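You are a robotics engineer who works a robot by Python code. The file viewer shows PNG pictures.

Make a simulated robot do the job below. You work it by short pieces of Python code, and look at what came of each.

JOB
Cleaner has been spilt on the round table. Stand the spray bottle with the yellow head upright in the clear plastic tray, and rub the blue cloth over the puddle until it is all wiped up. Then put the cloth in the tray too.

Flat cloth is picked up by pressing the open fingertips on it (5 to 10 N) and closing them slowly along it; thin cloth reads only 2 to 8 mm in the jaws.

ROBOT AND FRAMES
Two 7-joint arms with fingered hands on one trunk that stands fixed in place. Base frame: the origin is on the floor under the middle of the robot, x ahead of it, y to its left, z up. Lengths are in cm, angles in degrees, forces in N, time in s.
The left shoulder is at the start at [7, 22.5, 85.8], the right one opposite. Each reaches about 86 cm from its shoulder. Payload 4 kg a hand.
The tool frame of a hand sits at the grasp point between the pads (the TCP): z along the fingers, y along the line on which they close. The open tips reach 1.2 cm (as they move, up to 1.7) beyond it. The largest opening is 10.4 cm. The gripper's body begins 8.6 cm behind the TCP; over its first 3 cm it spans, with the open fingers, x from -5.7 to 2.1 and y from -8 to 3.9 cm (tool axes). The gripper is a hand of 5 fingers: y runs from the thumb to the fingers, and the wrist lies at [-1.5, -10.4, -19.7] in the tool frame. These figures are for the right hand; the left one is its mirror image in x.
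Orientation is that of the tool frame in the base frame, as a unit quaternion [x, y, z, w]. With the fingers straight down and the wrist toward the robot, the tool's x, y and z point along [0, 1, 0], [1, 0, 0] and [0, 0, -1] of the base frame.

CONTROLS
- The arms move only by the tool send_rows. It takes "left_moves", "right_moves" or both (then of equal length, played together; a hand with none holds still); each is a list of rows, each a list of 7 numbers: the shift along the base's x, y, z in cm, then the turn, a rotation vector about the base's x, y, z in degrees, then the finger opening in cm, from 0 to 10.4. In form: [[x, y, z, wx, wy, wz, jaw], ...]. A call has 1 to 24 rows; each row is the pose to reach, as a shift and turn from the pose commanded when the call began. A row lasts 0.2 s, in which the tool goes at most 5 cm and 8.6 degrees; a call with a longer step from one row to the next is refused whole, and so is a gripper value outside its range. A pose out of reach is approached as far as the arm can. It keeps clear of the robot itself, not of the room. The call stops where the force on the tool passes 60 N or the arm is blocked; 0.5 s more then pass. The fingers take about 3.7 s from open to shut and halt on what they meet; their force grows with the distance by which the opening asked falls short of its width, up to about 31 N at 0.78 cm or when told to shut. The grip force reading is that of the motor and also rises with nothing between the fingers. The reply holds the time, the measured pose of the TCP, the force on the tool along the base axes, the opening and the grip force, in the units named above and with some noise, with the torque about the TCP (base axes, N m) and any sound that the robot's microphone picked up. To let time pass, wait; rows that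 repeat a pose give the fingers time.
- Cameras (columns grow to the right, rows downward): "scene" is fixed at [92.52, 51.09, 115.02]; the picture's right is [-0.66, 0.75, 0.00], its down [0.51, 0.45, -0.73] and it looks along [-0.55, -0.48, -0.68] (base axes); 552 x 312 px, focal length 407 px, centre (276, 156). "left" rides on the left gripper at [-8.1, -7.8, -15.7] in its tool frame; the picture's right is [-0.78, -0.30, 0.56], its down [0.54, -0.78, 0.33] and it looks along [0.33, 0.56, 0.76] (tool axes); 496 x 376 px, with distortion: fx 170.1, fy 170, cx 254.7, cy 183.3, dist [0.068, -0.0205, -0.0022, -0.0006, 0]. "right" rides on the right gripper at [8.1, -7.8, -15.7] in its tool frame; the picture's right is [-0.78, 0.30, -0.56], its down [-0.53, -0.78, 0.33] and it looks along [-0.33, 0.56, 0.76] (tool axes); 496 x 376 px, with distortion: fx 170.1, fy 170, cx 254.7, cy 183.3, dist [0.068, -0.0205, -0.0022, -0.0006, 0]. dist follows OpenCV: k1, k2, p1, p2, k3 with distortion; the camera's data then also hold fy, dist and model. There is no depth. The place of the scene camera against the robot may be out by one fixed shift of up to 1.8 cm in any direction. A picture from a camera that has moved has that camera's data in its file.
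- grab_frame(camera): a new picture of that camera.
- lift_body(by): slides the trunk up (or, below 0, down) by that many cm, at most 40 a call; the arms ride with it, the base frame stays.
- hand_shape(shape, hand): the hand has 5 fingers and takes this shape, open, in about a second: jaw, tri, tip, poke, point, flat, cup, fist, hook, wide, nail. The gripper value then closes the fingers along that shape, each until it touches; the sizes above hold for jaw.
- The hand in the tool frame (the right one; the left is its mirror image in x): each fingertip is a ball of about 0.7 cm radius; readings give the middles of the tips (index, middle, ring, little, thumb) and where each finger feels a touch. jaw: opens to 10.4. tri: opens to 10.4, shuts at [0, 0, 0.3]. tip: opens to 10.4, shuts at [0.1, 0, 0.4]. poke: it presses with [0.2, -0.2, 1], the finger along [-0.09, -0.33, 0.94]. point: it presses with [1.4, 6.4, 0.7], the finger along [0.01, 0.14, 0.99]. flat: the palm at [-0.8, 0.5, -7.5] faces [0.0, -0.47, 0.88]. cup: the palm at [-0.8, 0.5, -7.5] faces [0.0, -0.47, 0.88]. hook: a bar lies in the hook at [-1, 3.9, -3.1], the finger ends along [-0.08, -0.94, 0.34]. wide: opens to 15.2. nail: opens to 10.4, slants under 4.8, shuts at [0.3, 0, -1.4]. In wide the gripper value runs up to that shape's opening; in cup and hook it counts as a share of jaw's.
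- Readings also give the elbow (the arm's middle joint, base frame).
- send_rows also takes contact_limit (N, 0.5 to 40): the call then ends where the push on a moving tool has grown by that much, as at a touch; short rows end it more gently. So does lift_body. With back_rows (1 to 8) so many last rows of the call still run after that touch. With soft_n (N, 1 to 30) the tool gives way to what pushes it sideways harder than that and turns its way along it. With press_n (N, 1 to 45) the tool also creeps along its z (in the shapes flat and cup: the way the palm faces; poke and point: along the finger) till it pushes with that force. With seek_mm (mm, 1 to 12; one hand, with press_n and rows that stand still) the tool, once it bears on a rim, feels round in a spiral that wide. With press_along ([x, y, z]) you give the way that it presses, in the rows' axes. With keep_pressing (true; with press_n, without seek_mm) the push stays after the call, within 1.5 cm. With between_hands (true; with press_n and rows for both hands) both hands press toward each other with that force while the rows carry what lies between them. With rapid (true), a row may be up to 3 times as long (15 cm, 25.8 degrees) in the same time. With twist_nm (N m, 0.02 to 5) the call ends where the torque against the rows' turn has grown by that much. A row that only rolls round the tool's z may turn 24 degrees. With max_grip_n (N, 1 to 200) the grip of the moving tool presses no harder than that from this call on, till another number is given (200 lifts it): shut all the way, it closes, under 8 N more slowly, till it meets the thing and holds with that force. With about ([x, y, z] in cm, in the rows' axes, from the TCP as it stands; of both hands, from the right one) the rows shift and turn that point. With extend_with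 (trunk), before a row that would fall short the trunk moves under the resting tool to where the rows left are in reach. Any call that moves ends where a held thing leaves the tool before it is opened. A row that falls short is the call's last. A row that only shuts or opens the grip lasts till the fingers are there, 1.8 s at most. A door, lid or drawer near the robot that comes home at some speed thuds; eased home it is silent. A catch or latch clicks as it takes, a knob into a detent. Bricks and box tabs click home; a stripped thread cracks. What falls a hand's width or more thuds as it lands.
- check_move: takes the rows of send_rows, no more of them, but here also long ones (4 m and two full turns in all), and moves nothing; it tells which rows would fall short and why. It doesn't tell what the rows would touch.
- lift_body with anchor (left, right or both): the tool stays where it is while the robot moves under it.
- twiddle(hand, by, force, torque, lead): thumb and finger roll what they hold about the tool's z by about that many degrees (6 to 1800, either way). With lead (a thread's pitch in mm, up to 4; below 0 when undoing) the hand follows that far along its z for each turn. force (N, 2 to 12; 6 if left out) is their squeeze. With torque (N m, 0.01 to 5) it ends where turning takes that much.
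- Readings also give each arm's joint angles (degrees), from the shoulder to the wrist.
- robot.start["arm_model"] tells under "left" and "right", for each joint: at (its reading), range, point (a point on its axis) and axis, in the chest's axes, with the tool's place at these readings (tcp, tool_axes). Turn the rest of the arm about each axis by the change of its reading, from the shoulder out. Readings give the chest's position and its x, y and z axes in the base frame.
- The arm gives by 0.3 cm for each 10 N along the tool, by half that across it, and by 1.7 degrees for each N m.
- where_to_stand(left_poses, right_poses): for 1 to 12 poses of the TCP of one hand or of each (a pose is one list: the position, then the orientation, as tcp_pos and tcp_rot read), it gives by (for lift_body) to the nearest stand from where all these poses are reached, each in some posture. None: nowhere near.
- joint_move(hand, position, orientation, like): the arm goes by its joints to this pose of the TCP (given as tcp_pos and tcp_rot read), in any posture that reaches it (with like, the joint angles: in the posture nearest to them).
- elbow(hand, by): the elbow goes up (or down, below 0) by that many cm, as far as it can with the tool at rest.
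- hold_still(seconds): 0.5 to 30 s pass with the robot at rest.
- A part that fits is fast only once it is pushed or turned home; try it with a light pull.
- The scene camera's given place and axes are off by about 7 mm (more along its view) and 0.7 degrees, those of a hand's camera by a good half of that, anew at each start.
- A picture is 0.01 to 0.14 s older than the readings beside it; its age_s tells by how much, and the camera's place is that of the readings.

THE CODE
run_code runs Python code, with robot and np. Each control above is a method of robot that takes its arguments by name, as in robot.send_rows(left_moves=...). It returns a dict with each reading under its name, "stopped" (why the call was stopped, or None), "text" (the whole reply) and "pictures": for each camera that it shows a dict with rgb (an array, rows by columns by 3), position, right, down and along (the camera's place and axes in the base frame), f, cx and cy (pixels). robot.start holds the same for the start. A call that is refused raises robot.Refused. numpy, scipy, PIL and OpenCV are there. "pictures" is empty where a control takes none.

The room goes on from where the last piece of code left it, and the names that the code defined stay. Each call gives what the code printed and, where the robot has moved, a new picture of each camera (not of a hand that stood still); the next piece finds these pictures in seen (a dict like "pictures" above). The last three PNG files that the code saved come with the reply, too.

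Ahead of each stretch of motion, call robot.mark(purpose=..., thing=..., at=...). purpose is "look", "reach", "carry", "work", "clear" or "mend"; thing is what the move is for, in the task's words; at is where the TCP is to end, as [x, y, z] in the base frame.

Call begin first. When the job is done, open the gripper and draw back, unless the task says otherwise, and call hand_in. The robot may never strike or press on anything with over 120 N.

Request:
begin()

```text
The code runs in /workdir/runs/start0.
time_s: 0.0
left_tcp_pos: [48.09, 37.2, 80.15]
left_tcp_rot: [0.707, 0.707, 0.0, -0.001]
left_ft_force: [0.3, 0.2, -0.8]
left_wrist_torque: [0.03, -0.01, 0.01]
left_gripper_width: 10.37
left_grasp_force: 0.0
left_shape: jaw
left_fingertips: [[-0.64, 5.86, 0.36], [1.11, 5.88, 0.47], [2.85, 5.97, 0.01], [4.37, 5.73, -1.88], [0.05, -5.9, 0.22]]
left_joint angles: [52.8, 65.7, -14.6, 115.9, 69.8, -102.2, 30.1]
left_elbow: [19.57, 52.35, 78.59]
right_tcp_pos: [61.01, -0.05, 72.35]
right_tcp_rot: [0.707, 0.707, 0.0, 0.0]
right_ft_force: [-0.5, 0.0, 0.0]
right_wrist_torque: [0.0, -0.01, 0.06]
right_gripper_width: 10.37
right_grasp_force: 0.1
right_shape: jaw
right_fingertips: [[0.55, 5.74, 0.31], [-1.1, 5.94, 0.41], [-2.84, 5.87, 0.0], [-4.34, 5.7, -1.86], [0.05, -5.98, 0.15]]
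right_joint angles: [77.8, 12.1, -62.2, 88.2, 41.2, -98.1, 60.0]
right_elbow: [38.94, -27.93, 79.95]
trunk travel left (down, up): [-35.3, 58.7]
chest position: [-0.02, 0.02, 85.77]
chest axes: [[1.0, -0.0002, -0.0002], [0.0002, 1.0, -0.0002], [0.0002, 0.0002, 1.0]]
at 0 s; pictures: scene, right, left
```

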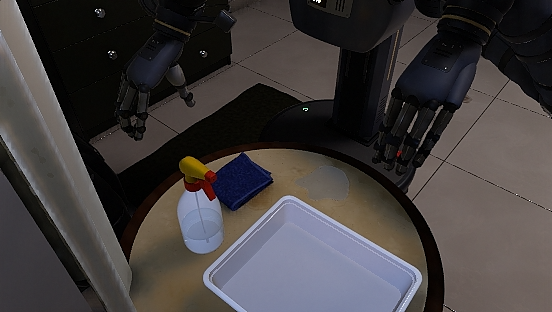

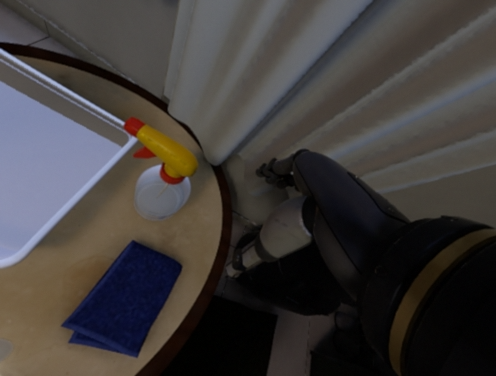

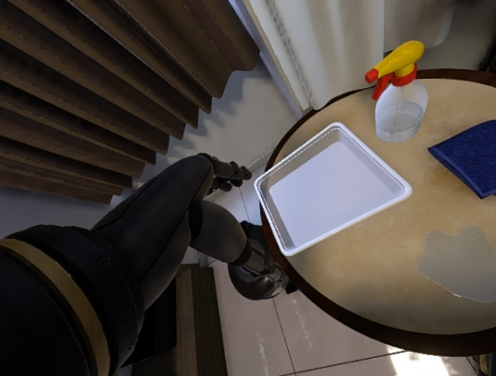

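```python
from PIL import Image
import cv2, json
S=robot.start
print(S.keys())
for k,p in S['pictures'].items():
    print(k,{a:b for a,b in p.items() if a!='rgb'})
    im=Image.fromarray(p['rgb']); im.resize((im.width*3,im.height*3),Image.LANCZOS).save(f'{k}0.png')
print(S['arm_model'])
```

```text
dict_keys(['stopped', 'text', 'time_s', 'left_tcp_pos', 'left_tcp_rot', 'left_ft_force', 'left_wrist_torque', 'left_gripper_width', 'left_grasp_force', 'left_shape', 'left_fingertips', 'left_joint angles', 'left_elbow', 'right_tcp_pos', 'right_tcp_rot', 'right_ft_force', 'right_wrist_torque', 'right_gripper_width', 'right_grasp_force', 'right_shape', 'right_fingertips', 'right_joint angles', 'right_elbow', 'trunk travel left (down, up)', 'chest position', 'chest axes', 'pictures', 'arm_model'])
scene {'position': array([ 92.52,  51.09, 115.02]), 'right': array([-0.66  ,  0.7513,  0.    ]), 'down': array([ 0.5116,  0.4494, -0.7324]), 'along': array([-0.5502, -0.4834, -0.6809]), 'f': 406.8, 'cx': 276.0, 'cy': 156.0, 'age_s': 0.119}
right {'position': array([53.27,  8.04, 88.06]), 'right': array([ 0.2964, -0.7764,  0.5561]), 'down': array([-0.7769, -0.5347, -0.3324]), 'along': array([ 0.5554, -0.3336, -0.7617]), 'f': 170.1, 'cx': 254.7, 'cy': 183.3, 'fy': 170.0, 'dist': array([ 0.068 , -0.0205, -0.0022, -0.0006,  0.    ]), 'model': 'radial', 'age_s': 0.025}
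left {'position': array([40.29, 29.05, 95.88]), 'right': array([-0.2967, -0.7757, -0.557 ]), 'down': array([-0.7771,  0.5352, -0.3314]), 'along': array([ 0.5551,  0.3344, -0.7616]), 'f': 170.1, 'cx': 254.7, 'cy': 183.3, 'fy': 170.0, 'dist': array([ 0.068 , -0.0205, -0.0022, -0.0006,  0.    ]), 'model': 'radial', 'age_s': 0.044}
{'left': {'at': [52.83, 65.71, -14.57, 115.88, 69.84, -102.22, 30.15], 'range': [[-66.0, 170.0], [-23.0, 147.0], [-147.0, 147.0], [2.0, 144.0], [-164.0, 164.0], [-115.0, 115.0], [-172.0, 172.0]], 'point': [[6.99, 15.49, 0.01], [6.99, 22.49, 0.01], [10.23, 31.51, -2.45], [19.34, 52.36, -6.92], [26.03, 49.04, -0.09], [37.56, 38.69, 14.2], [40.87, 38.69, 9.81]], 'axis': [[0.0, -1.0, -0.0002], [0.6041, -0.0001, 0.7969], [-0.3278, -0.9115, 0.2483], [0.5511, -0.3979, -0.7334], [-0.5473, 0.4911, -0.6777], [-0.4013, -0.8646, -0.3024], [-0.602, 0.0001, 0.7985]], 'slides': [False, False, False, False, False, False, False], 'tcp': [48.01, 37.18, -5.52], 'tool_axes': [[0.0003, 1.0, 0.0001], [1.0, -0.0003, 0.0002], [0.0002, 0.0001, -1.0]]}, 'right': {'at': [77.83, 12.09, -62.15, 88.2, 41.23, -98.15, 60.02], 'range': [[-66.0, 170.0], [-23.0, 147.0], [-147.0, 147.0], [2.0, 144.0], [-164.0, 164.0], [-115.0, 115.0], [-172.0, 172.0]], 'point': [[6.99, -15.51, 0.01], [6.99, -22.51, 0.0], [16.45, -24.59, -2.04], [39.09, -27.7, -5.96], [44.05, -19.67, -2.32], [50.58, -1.59, 6.35], [53.89, -1.59, 1.95]], 'axis': [[0.0, -1.0, -0.0002], [-0.2107, 0.0002, -0.9776], [0.9559, -0.2095, -0.206], [0.0906, -0.4569, 0.8849], [0.3095, 0.8575, 0.4111], [0.692, -0.4996, 0.5212], [0.6018, 0.0004, -0.7987]], 'slides': [False, False, False, False, False, False, False], 'tcp': [61.02, -0.08, -13.38], 'tool_axes': [[-0.0003, 1.0, 0.0002], [1.0, 0.0003, 0.0], [0.0, 0.0002, -1.0]]}}
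at 0 s; pictures: scene0.png, right0.png, left0.png
```

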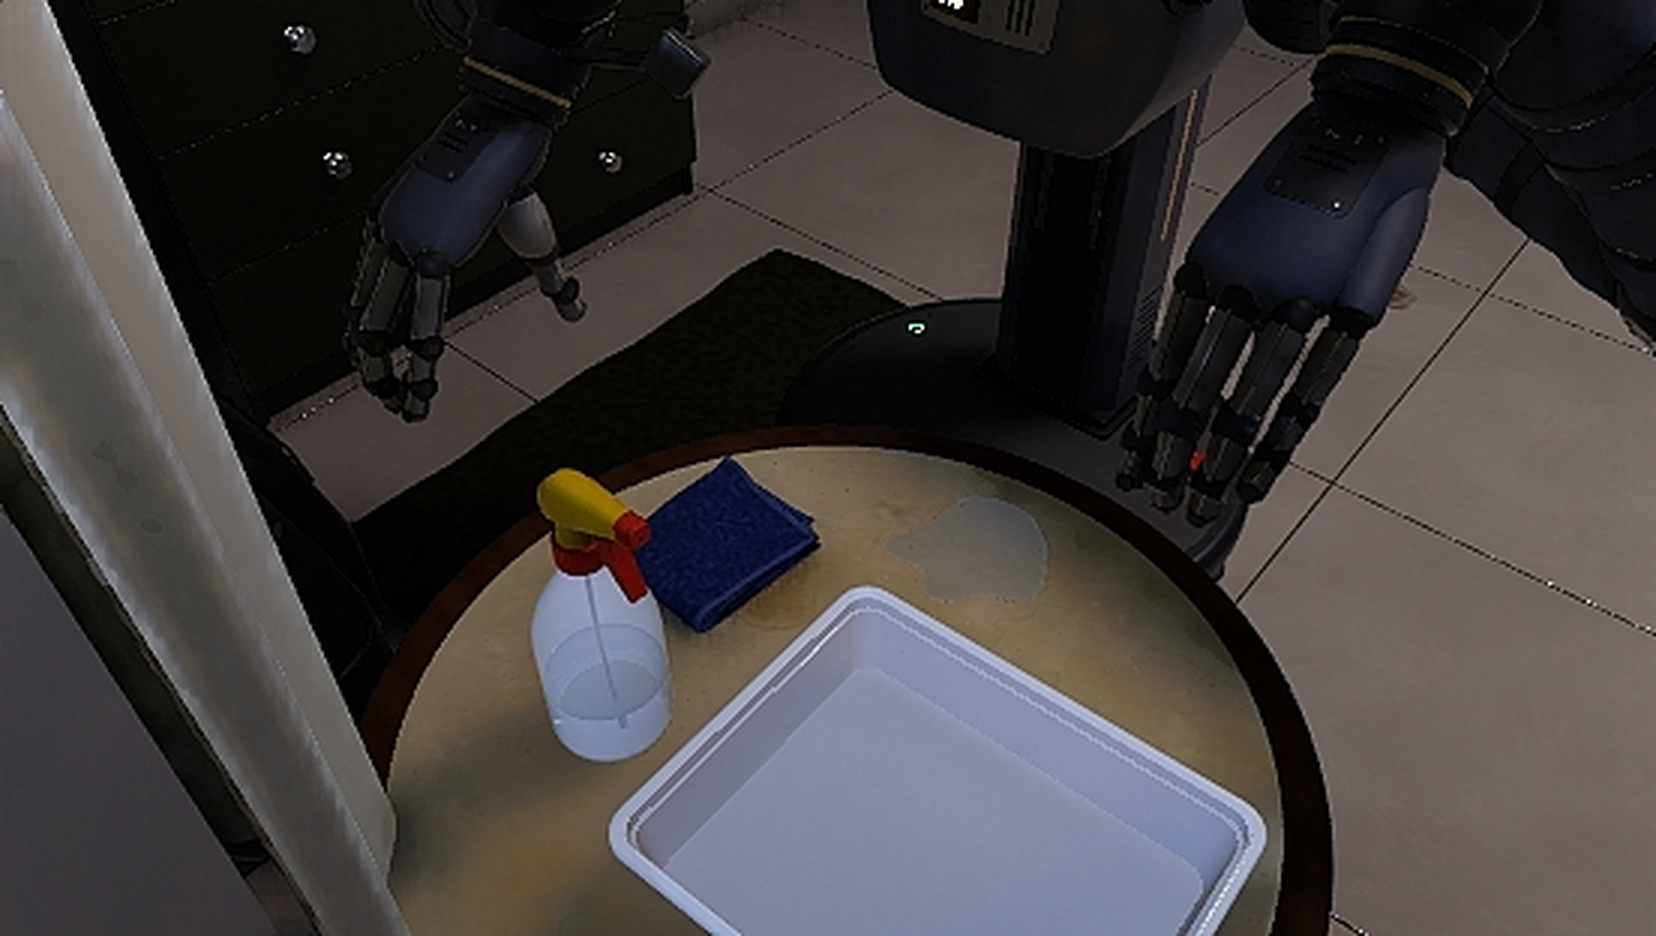

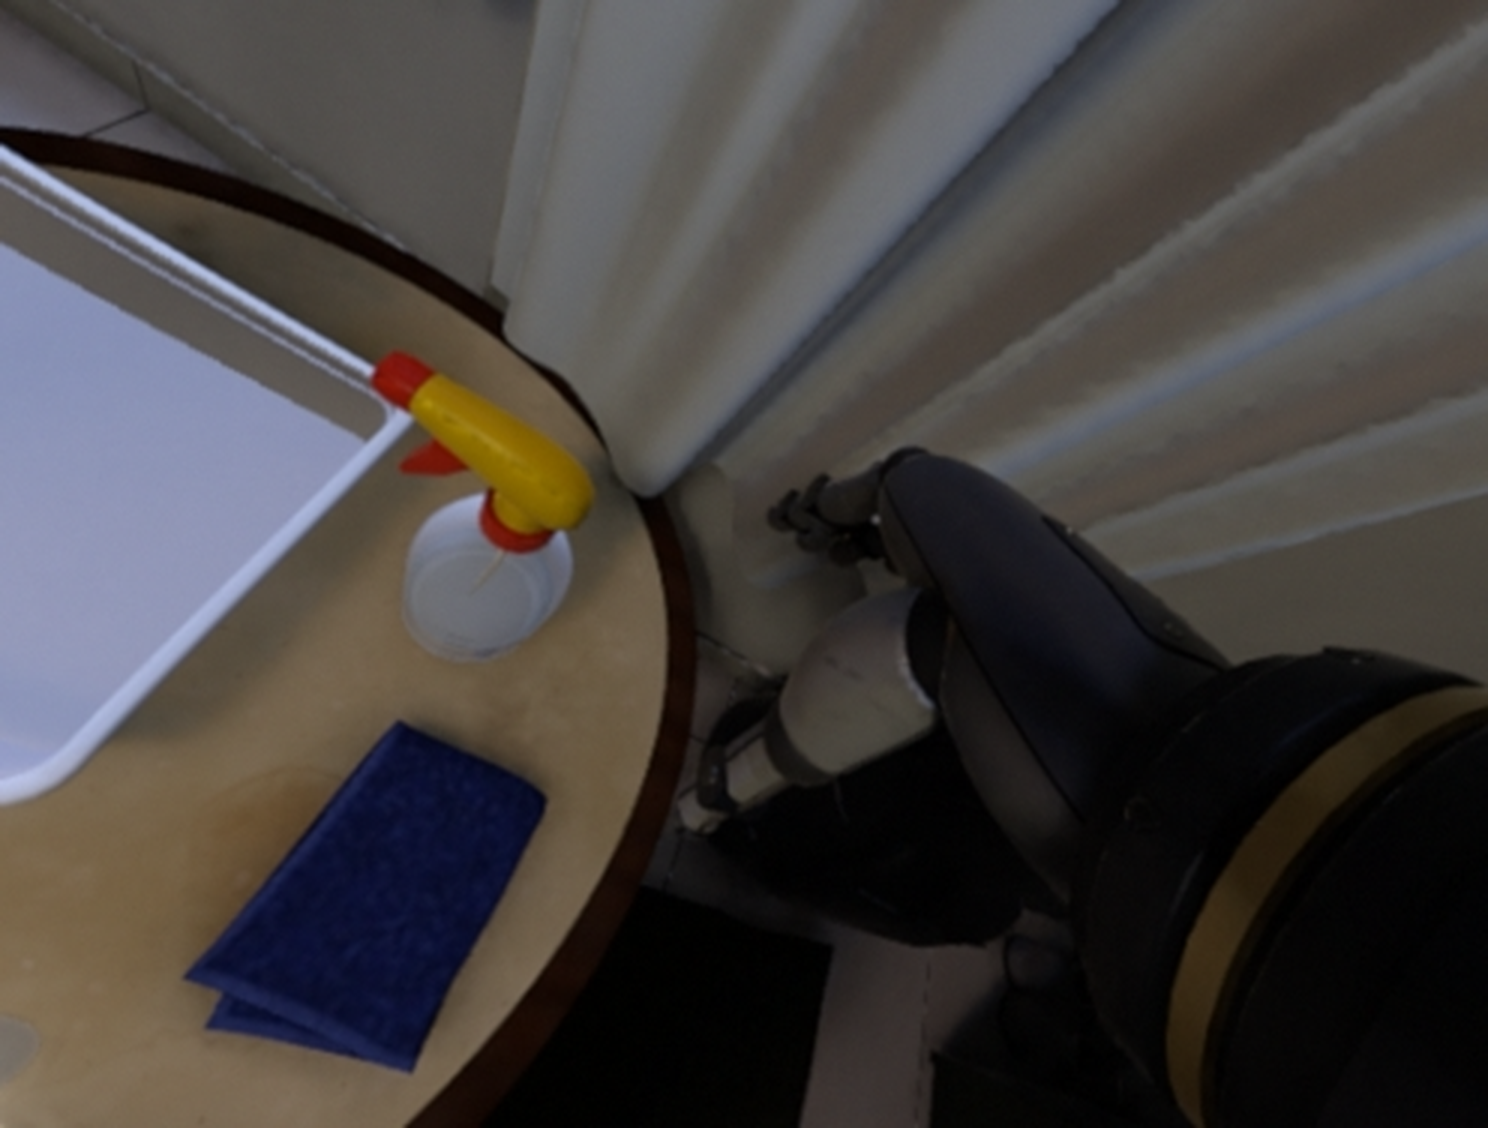

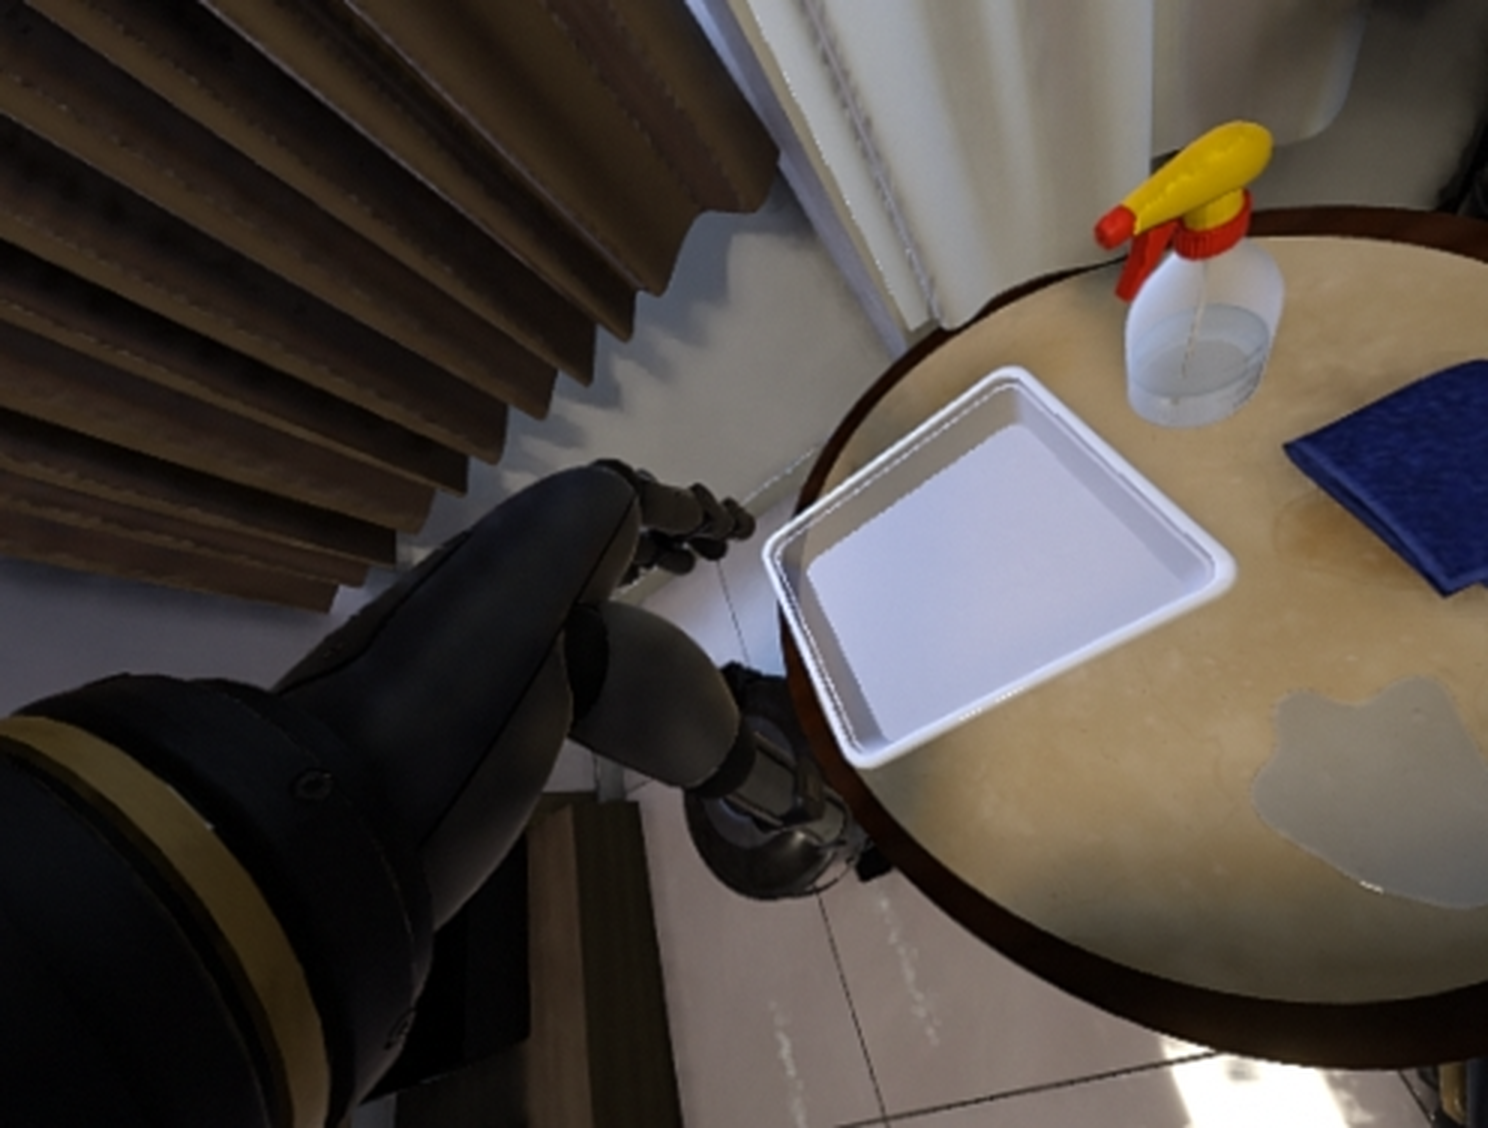

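```python
from scipy.spatial.transform import Rotation as R
def ray(p,u,v,s=3):
    u=(u+.5)/s-.5; v=(v+.5)/s-.5
    if 'dist' in p:
        K=np.array([[p['f'],0,p['cx']],[0,p['fy'],p['cy']],[0,0,1.]])
        xy=cv2.undistortPointsIter(np.array([[[u,v]]],float),K,np.array(p['dist']),None,None,(3,100,1e-9))[0,0]
    else: xy=[(u-p['cx'])/p['f'],(v-p['cy'])/p['f']]
    d=xy[0]*np.array(p['right'])+xy[1]*np.array(p['down'])+np.array(p['along'])
    return np.array(p['position'],float),d/np.linalg.norm(d)
def tri(rs):
    A=sum(np.eye(3)-np.outer(d,d) for o,d in rs); b=sum((np.eye(3)-np.outer(d,d))@o for o,d in rs)
    x=np.linalg.solve(A,b)
    return x.round(2),[round(float(np.linalg.norm(np.cross(x-o,d))),2) for o,d in rs]
def onz(p,u,v,z,s=3):
    o,d=ray(p,u,v,s); return (o+d*(z-o[2])/d[2]).round(2)
def proj(p,X,s=3):
    X=np.atleast_2d(X)-p['position']
    c=np.stack([X@p['right'],X@p['down'],X@p['along']],1)
    if 'dist' in p:
        K=np.array([[p['f'],0,p['cx']],[0,p['fy'],p['cy']],[0,0,1.]])
        uv=cv2.projectPoints(c.reshape(-1,1,3),np.zeros(3),np.zeros(3),K,np.array(p['dist']))[0][:,0]
    else: uv=c[:,:2]/c[:,2:]*p['f']+[p['cx'],p['cy']]
    return (uv+.5)*s-.5
P=S['pictures']; sc,ri,le=P['scene'],P['right'],P['left']
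F={'A':dict(scene=(700,630),right=(401,722),left=(1286,446)),
'B':dict(scene=(819,541),right=(188,976),left=(1446,596)),
'C':dict(scene=(730,459),right=(413,1070)),
'D':dict(right=(546,797),left=(1478,362)),
'noz':dict(scene=(640,535),right=(383,366),left=(1105,236)),
'trig':dict(scene=(637,598),right=(403,467),left=(1122,297)),
'T1':dict(scene=(866,590),right=(35,792),left=(1232,570)),
'T2':dict(scene=(613,838),left=(1012,369)),
'T3':dict(scene=(1262,830),left=(862,765)),
'pud':dict(scene=(888,548),right=(35,1035),left=(1425,677)),
'collar':dict(scene=(577,552),right=(516,520),left=(1212,225)),
'headback':dict(scene=(562,494),right=(560,495),left=(1240,152)),
}
for k,f in F.items():
    print(k,tri([ray(P[c],*uv) for c,uv in f.items()]), tri([ray(P[c],*uv) for c,uv in f.items() if c!='scene']) if len(f)==3 else '')
```

```text
A (array([56.61,  8.51, 48.11]), [0.81, 0.5, 0.34]) (array([56.3 ,  8.91, 48.36]), [0.05, 0.05])
B (array([44.27,  9.32, 48.06]), [1.23, 0.65, 0.62]) (array([43.88,  9.85, 48.06]), [0.03, 0.03])
C (array([43.44, -1.52, 49.7 ]), [0.74, 0.74]) 
D (array([55.3 , -1.07, 48.26]), [0.2, 0.2]) 
noz (array([64.96, 14.92, 68.75]), [0.95, 0.83, 0.3]) (array([64.05, 15.33, 69.44]), [0.09, 0.09])
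trig (array([64.92, 13.94, 62.9 ]), [1.1, 0.98, 0.15]) (array([63.96, 14.46, 63.78]), [0.14, 0.14])
T1 (array([49.44, 17.64, 53.29]), [0.82, 0.47, 0.4]) (array([49.15, 17.99, 53.39]), [0.03, 0.03])
T2 (array([73.16, 18.22, 52.5 ]), [0.38, 0.38]) 
T3 (array([48.18, 45.92, 52.89]), [0.78, 0.78]) 
pud (array([40.84, 13.06, 47.39]), [1.04, 0.57, 0.52]) (array([40.5 , 13.5 , 47.52]), [0.04, 0.04])
collar (array([65.14,  8.97, 63.36]), [1.0, 1.01, 0.2]) (array([63.91,  9.7 , 64.72]), [0.03, 0.03])
headback (array([65.06,  8.08, 67.35]), [0.76, 0.75, 0.25]) (array([64.08,  8.69, 68.31]), [0.07, 0.07])
at 0 s; pictures: none, as the robot has not moved
```

```python
from scipy.optimize import least_squares
pts={k:tri([ray(P[c],*uv) for c,uv in f.items() if c!='scene'])[0] for k,f in F.items() if len(f)==3}
def adj(p,x):
    q=dict(p); r=R.from_rotvec(np.radians(x[3:6]))
    q['position']=np.array(p['position'])+x[:3]
    for a in('right','down','along'): q[a]=r.apply(np.array(p[a]))
    return q
Rt=R.from_quat(S['right_tcp_rot']);Lt=R.from_quat(S['left_tcp_rot'])
print('tips R',proj(sc,np.array(S['right_tcp_pos'])+Rt.apply(S['right_fingertips'])).round())
print('tips L',proj(sc,np.array(S['left_tcp_pos'])+Lt.apply(S['left_fingertips'])).round())
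def res(x):
    q=adj(sc,x)
    return np.r_[np.concatenate([(proj(q,pts[k])[0]-F[k]['scene'])/5 for k in pts]),x[:3]/1.2,x[3:]/.5]
o=least_squares(res,np.zeros(6)); print(o.x.round(2),o.fun.round(1)); XS=o.x
sc2=adj(sc,XS)
print('tips R',proj(sc2,np.array(S['right_tcp_pos'])+Rt.apply(S['right_fingertips'])).round())
print('tips L',proj(sc2,np.array(S['left_tcp_pos'])+Lt.apply(S['left_fingertips'])).round())
P2=dict(P,scene=sc2)
for k,f in F.items(): print(k,tri([ray(P2[c],*uv) for c,uv in f.items()]))
print('T4',onz(le,766,548,53.3),'T2',onz(le,1012,369,53.3),'T3',onz(le,862,765,53.3))
print('floor', tri([ray(le,1015,422),ray(sc2,668,862)]), [onz(le,*u,47.8) for u in[(1015,422),(808,568),(885,738)]],onz(sc2,866,670,47.8),onz(sc2,1200,885,47.8))
pud=[(888,548),(915,530),(945,508),(970,497),(1000,500),(1030,515),(1046,545),(1045,580),(1035,600),(985,597),(940,602),(925,590),(920,568)]
print('pud',np.array([onz(sc2,*u,47.5) for u in pud]))
print('pudL',np.array([onz(le,*u,47.5) for u in[(1425,677),(1360,705),(1295,690),(1275,750),(1253,790),(1290,840),(1370,887),(1460,908)]]))
edge=np.array([onz(le,*u,47.5) for u in[(1400,1068),(1200,1050),(1050,990),(920,900),(830,800),(785,660),(820,460),(920,340),(1300,208),(1480,215)]]+[onz(ri,*u,47.5) for u in[(10,128),(300,205),(690,600),(680,780),(620,930),(500,1120)]])
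o=least_squares(lambda c:np.hypot(*(edge[:,:2]-c[:2]).T)-c[2],[55,20,30]);print(o.x,o.fun.round(1))
```

```text
tips R [[452. 389.]
 [431. 380.]
 [413. 361.]
 [392. 323.]
 [605. 292.]]
tips L [[1169.  458.]
 [1205.  479.]
 [1244.  491.]
 [1293.  471.]
 [1307.  338.]]
[-2.14  0.36  0.32  0.1  -0.73 -0.46] [-1.2  1.4  0.4  1.1  0.  -0.3  1.1 -0.5 -1.1  0.9 -0.2  0.3  1.4 -1.9
 -0.4 -0.6 -1.8  0.3  0.3  0.2 -1.5 -0.9]
tips R [[414. 401.]
 [394. 392.]
 [375. 372.]
 [353. 334.]
 [572. 299.]]
tips L [[1133.  470.]
 [1169.  491.]
 [1208.  503.]
 [1256.  484.]
 [1276.  343.]]
A (array([56.09,  9.08, 48.97]), [0.21, 0.26, 0.07])
B (array([43.93,  9.84, 48.52]), [0.18, 0.09, 0.19])
C (array([42.69, -0.97, 49.62]), [0.18, 0.18])
D (array([55.3 , -1.07, 48.26]), [0.2, 0.2])
noz (array([64.09, 15.34, 69.39]), [0.02, 0.09, 0.1])
trig (array([64.11, 14.38, 63.64]), [0.15, 0.21, 0.11])
T1 (array([49.04, 18.07, 53.71]), [0.24, 0.21, 0.07])
T2 (array([71.98, 18.97, 53.74]), [0.08, 0.08])
T3 (array([47.8 , 46.27, 53.49]), [0.14, 0.14])
pud (array([40.5 , 13.52, 47.65]), [0.05, 0.07, 0.03])
collar (array([64.25,  9.57, 64.24]), [0.13, 0.21, 0.14])
headback (array([64.1 ,  8.73, 68.22]), [0.11, 0.09, 0.1])
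T4 [71.58 47.52 53.3 ] T2 [72.35 18.79 53.3 ] T3 [47.77 46.48 53.3 ]
floor (array([69.73, 20.66, 49.81]), [0.07, 0.07]) [array([70.98, 20.37, 47.8 ]), array([69.86, 45.9 , 47.8 ]), array([49.96, 45.61, 47.8 ])] [50.38 19.58 47.8 ] [49.67 44.56 47.8 ]
pud [[40.33 13.43 47.5 ]
 [37.52 13.83 47.5 ]
 [34.14 14.15 47.5 ]
 [31.89 14.91 47.5 ]
 [30.63 16.9  47.5 ]
 [30.48 19.62 47.5 ]
 [32.34 22.32 47.5 ]
 [35.33 24.22 47.5 ]
 [37.41 24.74 47.5 ]
 [39.53 21.82 47.5 ]
 [42.03 19.62 47.5 ]
 [41.82 18.1  47.5 ]
 [40.36 16.51 47.5 ]]
pudL [[40.47 13.47 47.5 ]
 [40.3  16.89 47.5 ]
 [42.23 18.87 47.5 ]
 [39.6  22.02 47.5 ]
 [38.02 24.48 47.5 ]
 [35.16 24.63 47.5 ]
 [32.15 22.9  47.5 ]
 [30.26 20.13 47.5 ]]
[55.73226694 21.66142124 31.92381235] [-0.5 -0.2 -0.   0.2  0.7 -0.3 -0.3  0.3 -0.1  0.3 -0.1 -0.1 -0.3 -0.1
 -0.   0.4]
at 0 s; pictures: none, as the robot has not moved
```

```python
from PIL import ImageDraw
def crop(p,box,s,name,curves=[],gain=1):
    im=Image.fromarray(np.clip(p['rgb']*float(gain),0,255).astype('uint8')); im=im.resize((im.width*s,im.height*s),Image.BICUBIC)
    d=ImageDraw.Draw(im)
    for c in curves:
        uv=proj(p,c,s); d.line([tuple(u) for u in uv],fill=(0,255,0),width=1)
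    im=im.crop([b*s for b in box])
    if name: im.save(name)
    return im
def circ(c,r,z): 
    a=np.linspace(0,2*np.pi,60); return np.c_[c[0]+r*np.cos(a),c[1]+r*np.sin(a),np.full(60,z)]
def hcat(ims,name):
    W=Image.new('RGB',(sum(i.width for i in ims),max(i.height for i in ims)));x=0
    for i in ims: W.paste(i,(x,0));x+=i.width
    W.save(name)
bc=(64.0,9.65)
cv=[circ(bc,3.8,48.3),circ(bc,3.8,53),circ(bc,3.8,58),circ(bc,1.7,63.5),circ(bc,1.7,65),np.array([[*bc,47.6],[*bc,70.5]])]
hcat([crop(sc2,(165,145,235,265),8,None,cv),crop(ri,(115,108,205,228),8,None,cv),crop(le,(358,32,438,152),8,None,cv)],'b.png')
# curtain
print(tri([ray(ri,507,332),ray(le,947,328)]), tri([ray(ri,650,497),ray(le,1148,250)]), onz(ri,650,497,48), onz(ri,507,332,48),onz(sc2,397,835,48))
```

```text
(array([84.67, 19.66, 49.71]), [0.03, 0.03]) (array([79.7 ,  3.01, 47.52]), [0.62, 0.62]) [80.11  3.19 48.  ] [86.03 20.17 48.  ] [78.71  5.85 48.  ]
at 0 s; pictures: b.png
```

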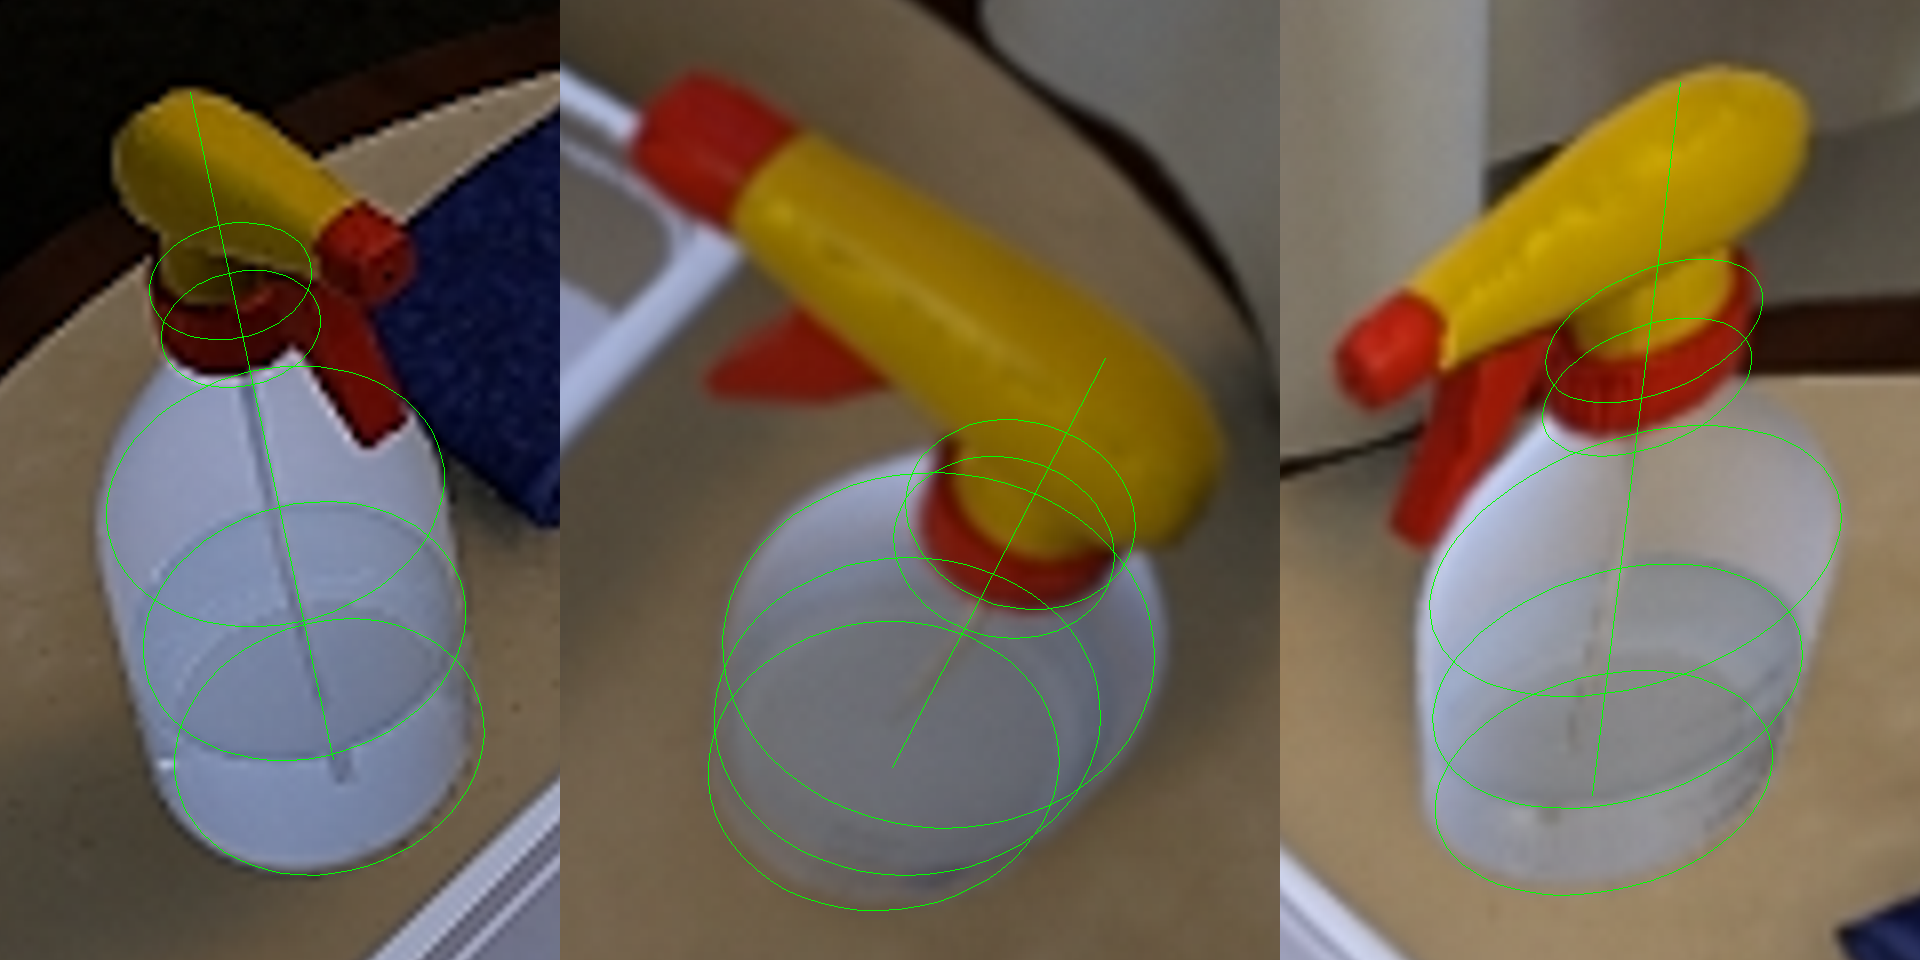

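```python
hcat([crop(sc2,(205,145,285,220),8,None,gain=2.5),crop(ri,(55,232,190,365),6,None,gain=2.5),crop(le,(420,110,496,210),7,None,gain=2.2)],'c.png')
R0=R.from_quat([2**-.5,2**-.5,0,0])
def ori(yaw=0,pitch=0,roll=0): return R.from_euler('z',yaw,degrees=True)*R.from_euler('y',pitch,degrees=True)*R.from_euler('x',roll,degrees=True)*R0
cmd={'left':dict(p=np.array(S['left_tcp_pos']),r=R0,j=10.4),'right':dict(p=np.array(S['right_tcp_pos']),r=R0,j=10.4)}
from math import comb
def bez(ps,t):
    n=len(ps)-1; return sum(comb(n,i)*t**i*(1-t)**(n-i)*np.array(p,float) for i,p in enumerate(ps))
def ease(t): return .35*t+.65*(3*t*t-2*t**3)
def path(h,ctrl,r=None,j=None,n=10,start=None):
    c=start or cmd[h]; r=c['r'] if r is None else r; j=c['j'] if j is None else j
    ps=[c['p']]+list(ctrl); T=np.linspace(0,1,200); Q=np.array([bez(ps,t) for t in T]); L=np.r_[0,np.cumsum(np.linalg.norm(np.diff(Q,axis=0),axis=1))]+T*1e-6
    rv=(r*c['r'].inv()).as_rotvec(); out=[]
    for i in range(1,n+1):
        s=ease(i/n); out.append(dict(p=bez(ps,np.interp(s*L[-1],L,T)),r=R.from_rotvec(rv*s)*c['r'],j=c['j']+(j-c['j'])*i/n))
    return out
def rows(h,W):
    c=cmd[h]; return [[*map(float,(w['p']-c['p'])),*map(float,(w['r']*c['r'].inv()).as_rotvec(degrees=True)),float(np.clip(w['j'],0,10.4))] for w in W]
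def show(r,hs=('left','right')):
    print('t',r['time_s'],'stopped',r['stopped'])
    for l in r['text'].split('\n'):
        if any(l.startswith(h) for h in hs) or not l.startswith(('left','right','chest axes','time_s')): print(l)
def go(left=None,right=None,**kw):
    a={h+'_moves':rows(h,W) for h,W in(('left',left),('right',right)) if W}
    r=robot.send_rows(**a,**kw)
    for h,W in(('left',left),('right',right)):
        if W:
            cmd[h]=dict(W[-1])
            if r['stopped'] or 'press_n' in kw: cmd[h]['p']=np.array(r[h+'_tcp_pos'])
    show(r,[h for h,W in(('left',left),('right',right)) if W]); return r
WL=path('left',[(56,30,81),(64,10,80),(63.95,9.45,74)],ori(-30),8.0,14)
WR=path('right',[(52,2,68),(49.5,4.8,55)],ori(0),8.0,10); WR+= [WR[-1]]*4
print(robot.check_move(left_moves=rows('left',WL),right_moves=rows('right',WR))['text'])
def pose(p,*a): return dict(p=np.array(p,float),r=ori(*a),j=5)
print(robot.check_move(left_moves=rows('left',WL+[pose((64,9.45,64.8),-30),pose((64,9.45,73),-30),pose((64,39,73),-10),pose((64,39,65),-10)]),right_moves=rows('right',WR+[WR[-1]]*4))['text'])
for yaw in(0,30):
  print(yaw,robot.check_move(right_moves=rows('right',[pose((49.5,4.8,55)),pose((49.5,4.8,49)),pose((40,10,55),yaw),pose((41,12,49),yaw),pose((29,12,49),yaw),pose((29,26,49),yaw),pose((42,26,49),yaw)]))['text'])
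```

```text
every row is in reach
left fingertips at the last pose, as now bent (base frame): [[68.6, 6.0, 73.8], [69.5, 7.4, 73.7], [70.5, 8.9, 74.1], [71.0, 10.3, 76.0], [58.8, 12.4, 73.9]]
right fingertips at the last pose, as now bent (base frame): [[55.3, 5.4, 54.7], [55.4, 3.7, 54.6], [55.4, 2.0, 55.0], [55.2, 0.5, 56.9], [43.6, 4.8, 54.8]]
every row is in reach
left fingertips at the last pose, as now bent (base frame): [[69.5, 37.4, 64.8], [69.9, 39.1, 64.7], [70.3, 40.7, 65.1], [70.3, 42.2, 67.0], [58.1, 40.0, 64.9]]
right fingertips at the last pose, as now bent (base frame): [[55.3, 5.4, 54.7], [55.4, 3.7, 54.6], [55.4, 2.0, 55.0], [55.2, 0.5, 56.9], [43.6, 4.8, 54.8]]
0 right hand would fall short: row 6, 7 (row 6: the arm would meet the robot's body; short by 8.1 cm and 0.0 degrees; no clear posture reaches the last pose from here; it does with the tool turned by [11.0, 11.0, 0.0] degrees about the base axes; with extend_with the robot looks for a place from which the rows are in reach)
right fingertips at the last pose, as now bent (base frame): [[47.8, 26.6, 48.7], [47.9, 24.9, 48.6], [47.9, 23.2, 49.0], [47.7, 21.7, 50.9], [36.1, 26.0, 48.8]]
30 right hand would fall short: row 6 (row 6: the arm would meet the robot's body; short by 2.2 cm and 0.0 degrees; another posture of the arm reaches the last pose; with extend_with the robot looks for a place from which the rows are in reach)
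right fingertips at the last pose, as now bent (base frame): [[46.7, 29.4, 48.7], [47.7, 28.0, 48.6], [48.5, 26.5, 49.0], [49.1, 25.1, 50.9], [36.9, 23.0, 48.8]]
at 0 s; pictures: scene, c.png
```

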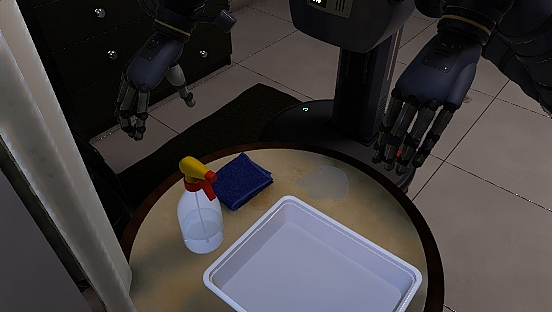

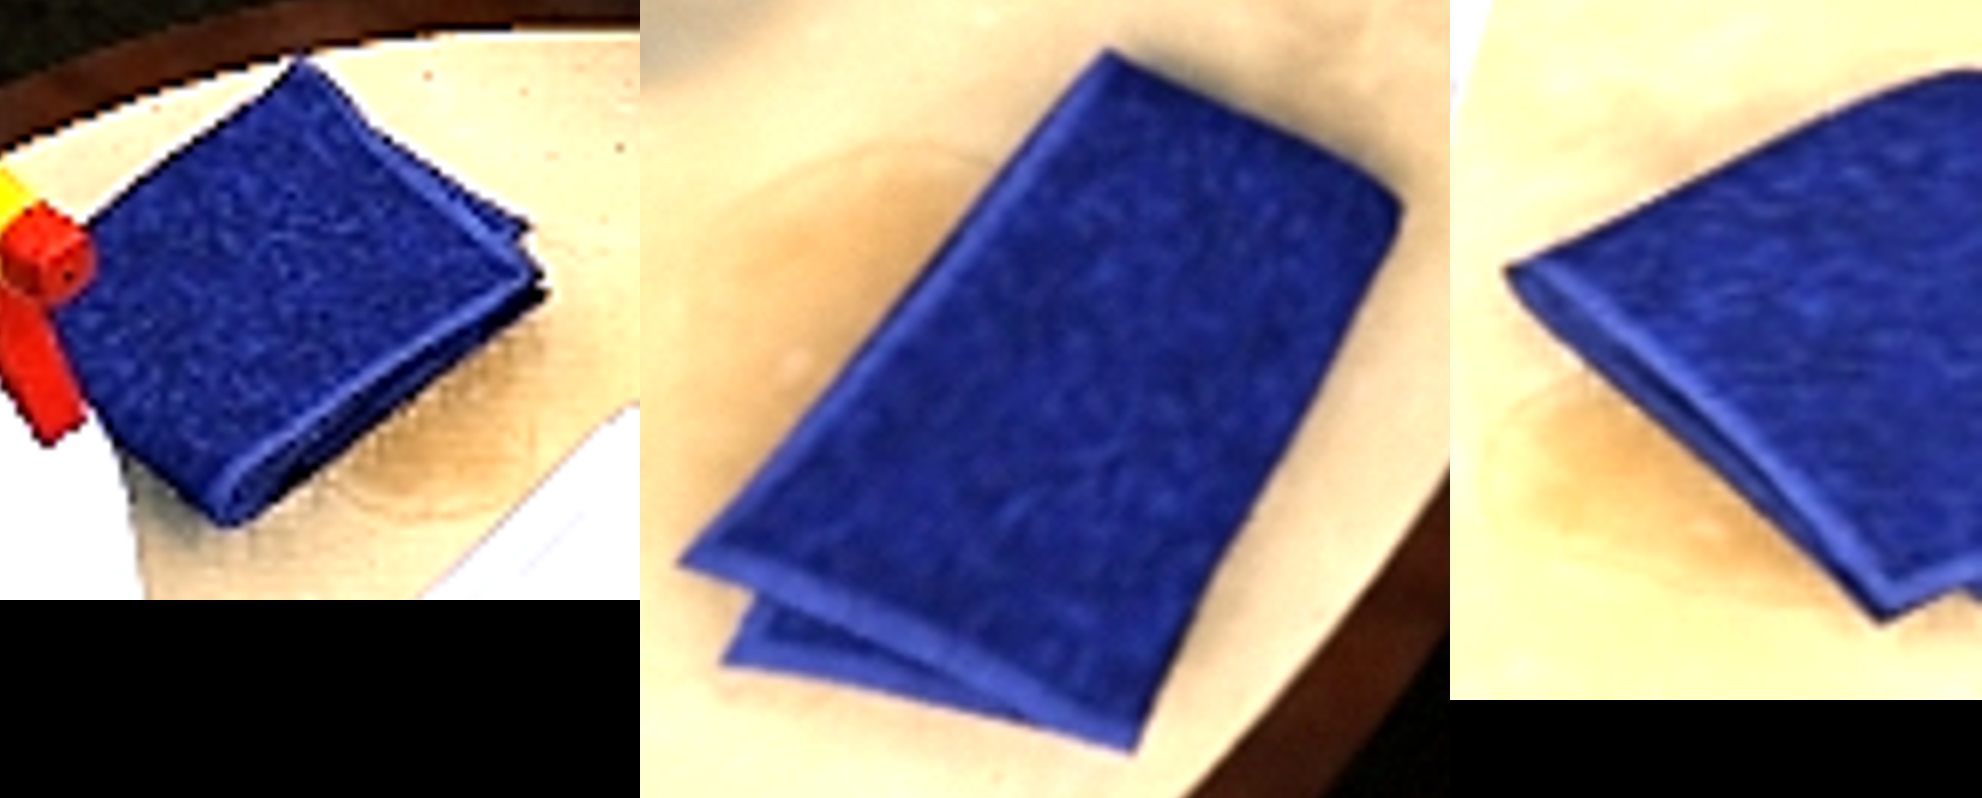

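```python
for yaw in(45,60,80):
  print(yaw,robot.check_move(right_moves=rows('right',[pose((49.5,4.8,55)),pose((49.5,4.8,49)),pose((40,10,55),yaw),pose((41,12,49),yaw),pose((29,12,49),yaw),pose((29,26,49),yaw),pose((42,26,49),yaw),pose((40,20,64),yaw),pose((58,27,64),yaw),pose((58,27,51),yaw)]),left_moves=rows('left',[pose((48,55,85))]*10))['text'])
print(np.array(rows('left',WL)).round(1)); print(np.array(rows('right',WR)).round(1))
```

```text
45 right hand would fall short: row 10 (row 10: the arm would meet the robot's body; short by 10.9 cm and 0.0 degrees; the last pose is in reach with the trunk moved by -20.0 cm; with extend_with the robot looks for a place from which the rows are in reach)
left fingertips at the last pose, as now bent (base frame): [[53.7, 54.4, 84.8], [53.8, 56.1, 84.7], [53.9, 57.8, 85.1], [53.6, 59.3, 87.0], [42.0, 55.0, 84.9]]
right fingertips at the last pose, as now bent (base frame): [[61.7, 31.5, 50.7], [63.0, 30.4, 50.6], [64.2, 29.2, 51.0], [65.1, 28.0, 52.9], [53.8, 22.8, 50.8]]
60 right hand would fall short: row 10 (row 10: the arm would meet the robot's body; short by 12.9 cm and 0.0 degrees; the last pose is in reach with the trunk moved by -15.0 cm; with extend_with the robot looks for a place from which the rows are in reach)
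left fingertips at the last pose, as now bent (base frame): [[53.7, 54.4, 84.8], [53.8, 56.1, 84.7], [53.9, 57.8, 85.1], [53.6, 59.3, 87.0], [42.0, 55.0, 84.9]]
right fingertips at the last pose, as now bent (base frame): [[60.4, 32.3, 50.7], [61.9, 31.5, 50.6], [63.4, 30.7, 51.0], [64.6, 29.8, 52.9], [55.1, 21.9, 50.8]]
80 right hand would fall short: row 9, 10 (row 9: the arm would meet the robot's body; short by 2.0 cm and 0.0 degrees; no clear posture reaches the last pose from here; it does with the tool turned by [17.0, -25.0, 0.0] degrees about the base axes; with extend_with the robot looks for a place from which the rows are in reach)
left fingertips at the last pose, as now bent (base frame): [[53.7, 54.4, 84.8], [53.8, 56.1, 84.7], [53.9, 57.8, 85.1], [53.6, 59.3, 87.0], [42.0, 55.0, 84.9]]
right fingertips at the last pose, as now bent (base frame): [[58.4, 32.8, 50.7], [60.1, 32.6, 50.6], [61.8, 32.3, 51.0], [63.2, 31.8, 52.9], [57.0, 21.2, 50.8]]
[[  0.8  -0.8   0.1   0.    0.   -1.   10.2]
 [  2.   -2.1   0.2   0.    0.   -2.6  10.1]
 [  3.4  -3.9   0.2   0.    0.   -4.6   9.9]
 [  5.   -6.    0.3   0.    0.   -6.9   9.7]
 [  6.6  -8.5   0.2   0.    0.   -9.4   9.5]
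 [  8.1 -11.2   0.1   0.    0.  -12.2   9.4]
 [  9.7 -14.   -0.2   0.    0.  -15.    9.2]
 [ 11.1 -16.8  -0.6   0.    0.  -17.8   9. ]
 [ 12.5 -19.6  -1.1   0.    0.  -20.6   8.9]
 [ 13.6 -22.2  -1.8   0.    0.  -23.1   8.7]
 [ 14.6 -24.5  -2.7   0.    0.  -25.4   8.5]
 [ 15.4 -26.3  -3.8   0.    0.  -27.4   8.3]
 [ 15.8 -27.4  -5.    0.    0.  -29.    8.2]
 [ 15.9 -27.8  -6.2   0.    0.  -30.    8. ]]
[[ -1.    0.2  -0.5   0.    0.    0.   10.2]
 [ -2.6   0.6  -1.5   0.    0.    0.    9.9]
 [ -4.4   1.2  -3.    0.    0.    0.    9.7]
 [ -6.2   1.8  -4.9   0.    0.    0.    9.4]
 [ -7.8   2.4  -7.2   0.    0.    0.    9.2]
 [ -9.2   3.1  -9.7   0.    0.    0.    9. ]
 [-10.2   3.7 -12.2   0.    0.    0.    8.7]
 [-10.8   4.2 -14.4   0.    0.    0.    8.5]
 [-11.3   4.6 -16.2   0.    0.    0.    8.2]
 [-11.5   4.8 -17.3   0.    0.    0.    8. ]
 [-11.5   4.8 -17.3   0.    0.    0.    8. ]
 [-11.5   4.8 -17.3   0.    0.    0.    8. ]
 [-11.5   4.8 -17.3   0.    0.    0.    8. ]
 [-11.5   4.8 -17.3   0.    0.    0.    8. ]]
at 0 s; pictures: scene
```

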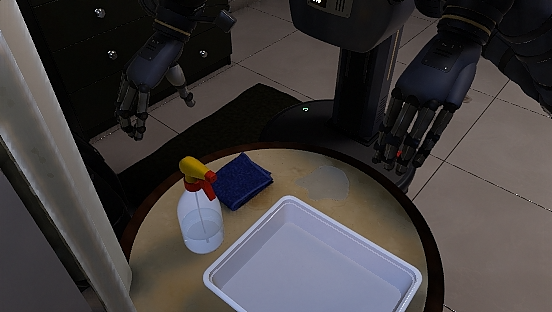

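```python
robot.mark(purpose='reach',thing='spray bottle with the yellow head',at=[64,9.5,64.8])
r=go(left=WL,right=WR)
```

```text
t 3.2 stopped None
left_tcp_pos: [63.74, 9.39, 74.03]
left_tcp_rot: [0.866, 0.499, 0.0, -0.001]
left_ft_force: [-1.0, -0.5, -0.8]
left_wrist_torque: [0.02, 0.03, 0.02]
left_gripper_width: 8.1
left_grasp_force: 0.1
left_shape: jaw
left_fingertips: [[-0.63, 4.71, 0.44], [1.04, 4.69, 0.47], [2.72, 4.78, 0.01], [4.34, 4.72, -1.51], [0.01, -4.78, 0.26]]
left_joint angles: [70.9, 23.1, -44.4, 86.0, 55.0, -88.7, 14.7]
left_elbow: [36.63, 34.06, 77.3]
right_tcp_pos: [49.42, 4.63, 55.12]
right_tcp_rot: [0.707, 0.707, 0.0, 0.0]
right_ft_force: [0.6, 0.8, 0.3]
right_wrist_torque: [0.02, 0.02, 0.0]
right_gripper_width: 8.03
right_grasp_force: 0.0
right_shape: jaw
right_fingertips: [[0.59, 4.68, 0.4], [-1.19, 4.69, 0.31], [-2.74, 4.9, -0.01], [-4.2, 4.51, -1.27], [0.0, -4.81, 0.39]]
right_joint angles: [58.7, 11.3, -77.0, 104.1, 23.9, -97.4, 79.3]
right_elbow: [35.23, -27.3, 68.96]
left joints allow a turn about the tool's z of: [90.0, -130.0]
right joints allow a turn about the tool's z of: [100.0, -180.0]
trunk travel left (down, up): [-35.3, 58.7]
chest position: [0.02, 0.0, 85.82]
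at 3 s; pictures: scene, right, left
```

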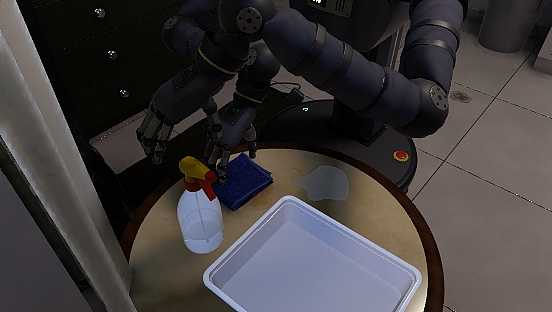

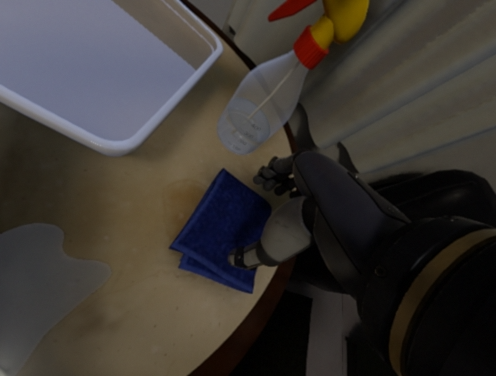

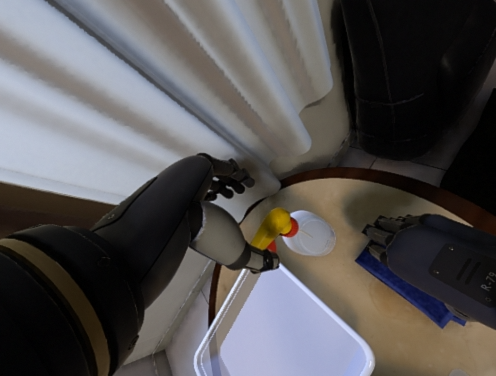

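```python
P1=dict(seen)
cv=[circ(bc,3.9,48.3),circ(bc,4,58),circ(bc,1.55,63.8),circ(bc,1.55,65.2),np.array([[*bc,47.6],[*bc,70.5]])]
hcat([crop(P1['right'],(205,0,380,165),6,None,cv,1.6),crop(P1['left'],(235,190,345,285),8,None,cv)],'b.png')
print(tri([ray(P1['right'],310,48,1),ray(ri,516,520),ray(le,1212,225)]))
print('pud',tri([ray(P1['right'],110,270,1),ray(ri,35,1035),ray(le,1425,677)]))
print('A',tri([ray(P1['right'],223,168,1),ray(ri,401,722),ray(le,1286,446)]))
print('B',tri([ray(P1['right'],169,248,1),ray(ri,188,976),ray(le,1446,596)]))
print('C',tri([ray(P1['right'],252,293,1),ray(ri,413,1070),ray(sc2,730,459)]))
```

```text
(array([63.86,  9.79, 64.82]), [0.14, 0.12, 0.03])
pud (array([40.55, 13.53, 47.6 ]), [0.08, 0.02, 0.08])
A (array([56.24,  9.13, 49.15]), [0.27, 0.22, 0.25])
B (array([43.95,  9.93, 48.23]), [0.15, 0.07, 0.11])
C (array([42.9 , -0.85, 50.03]), [0.16, 0.14, 0.29])
at 3 s; pictures: b.png
```

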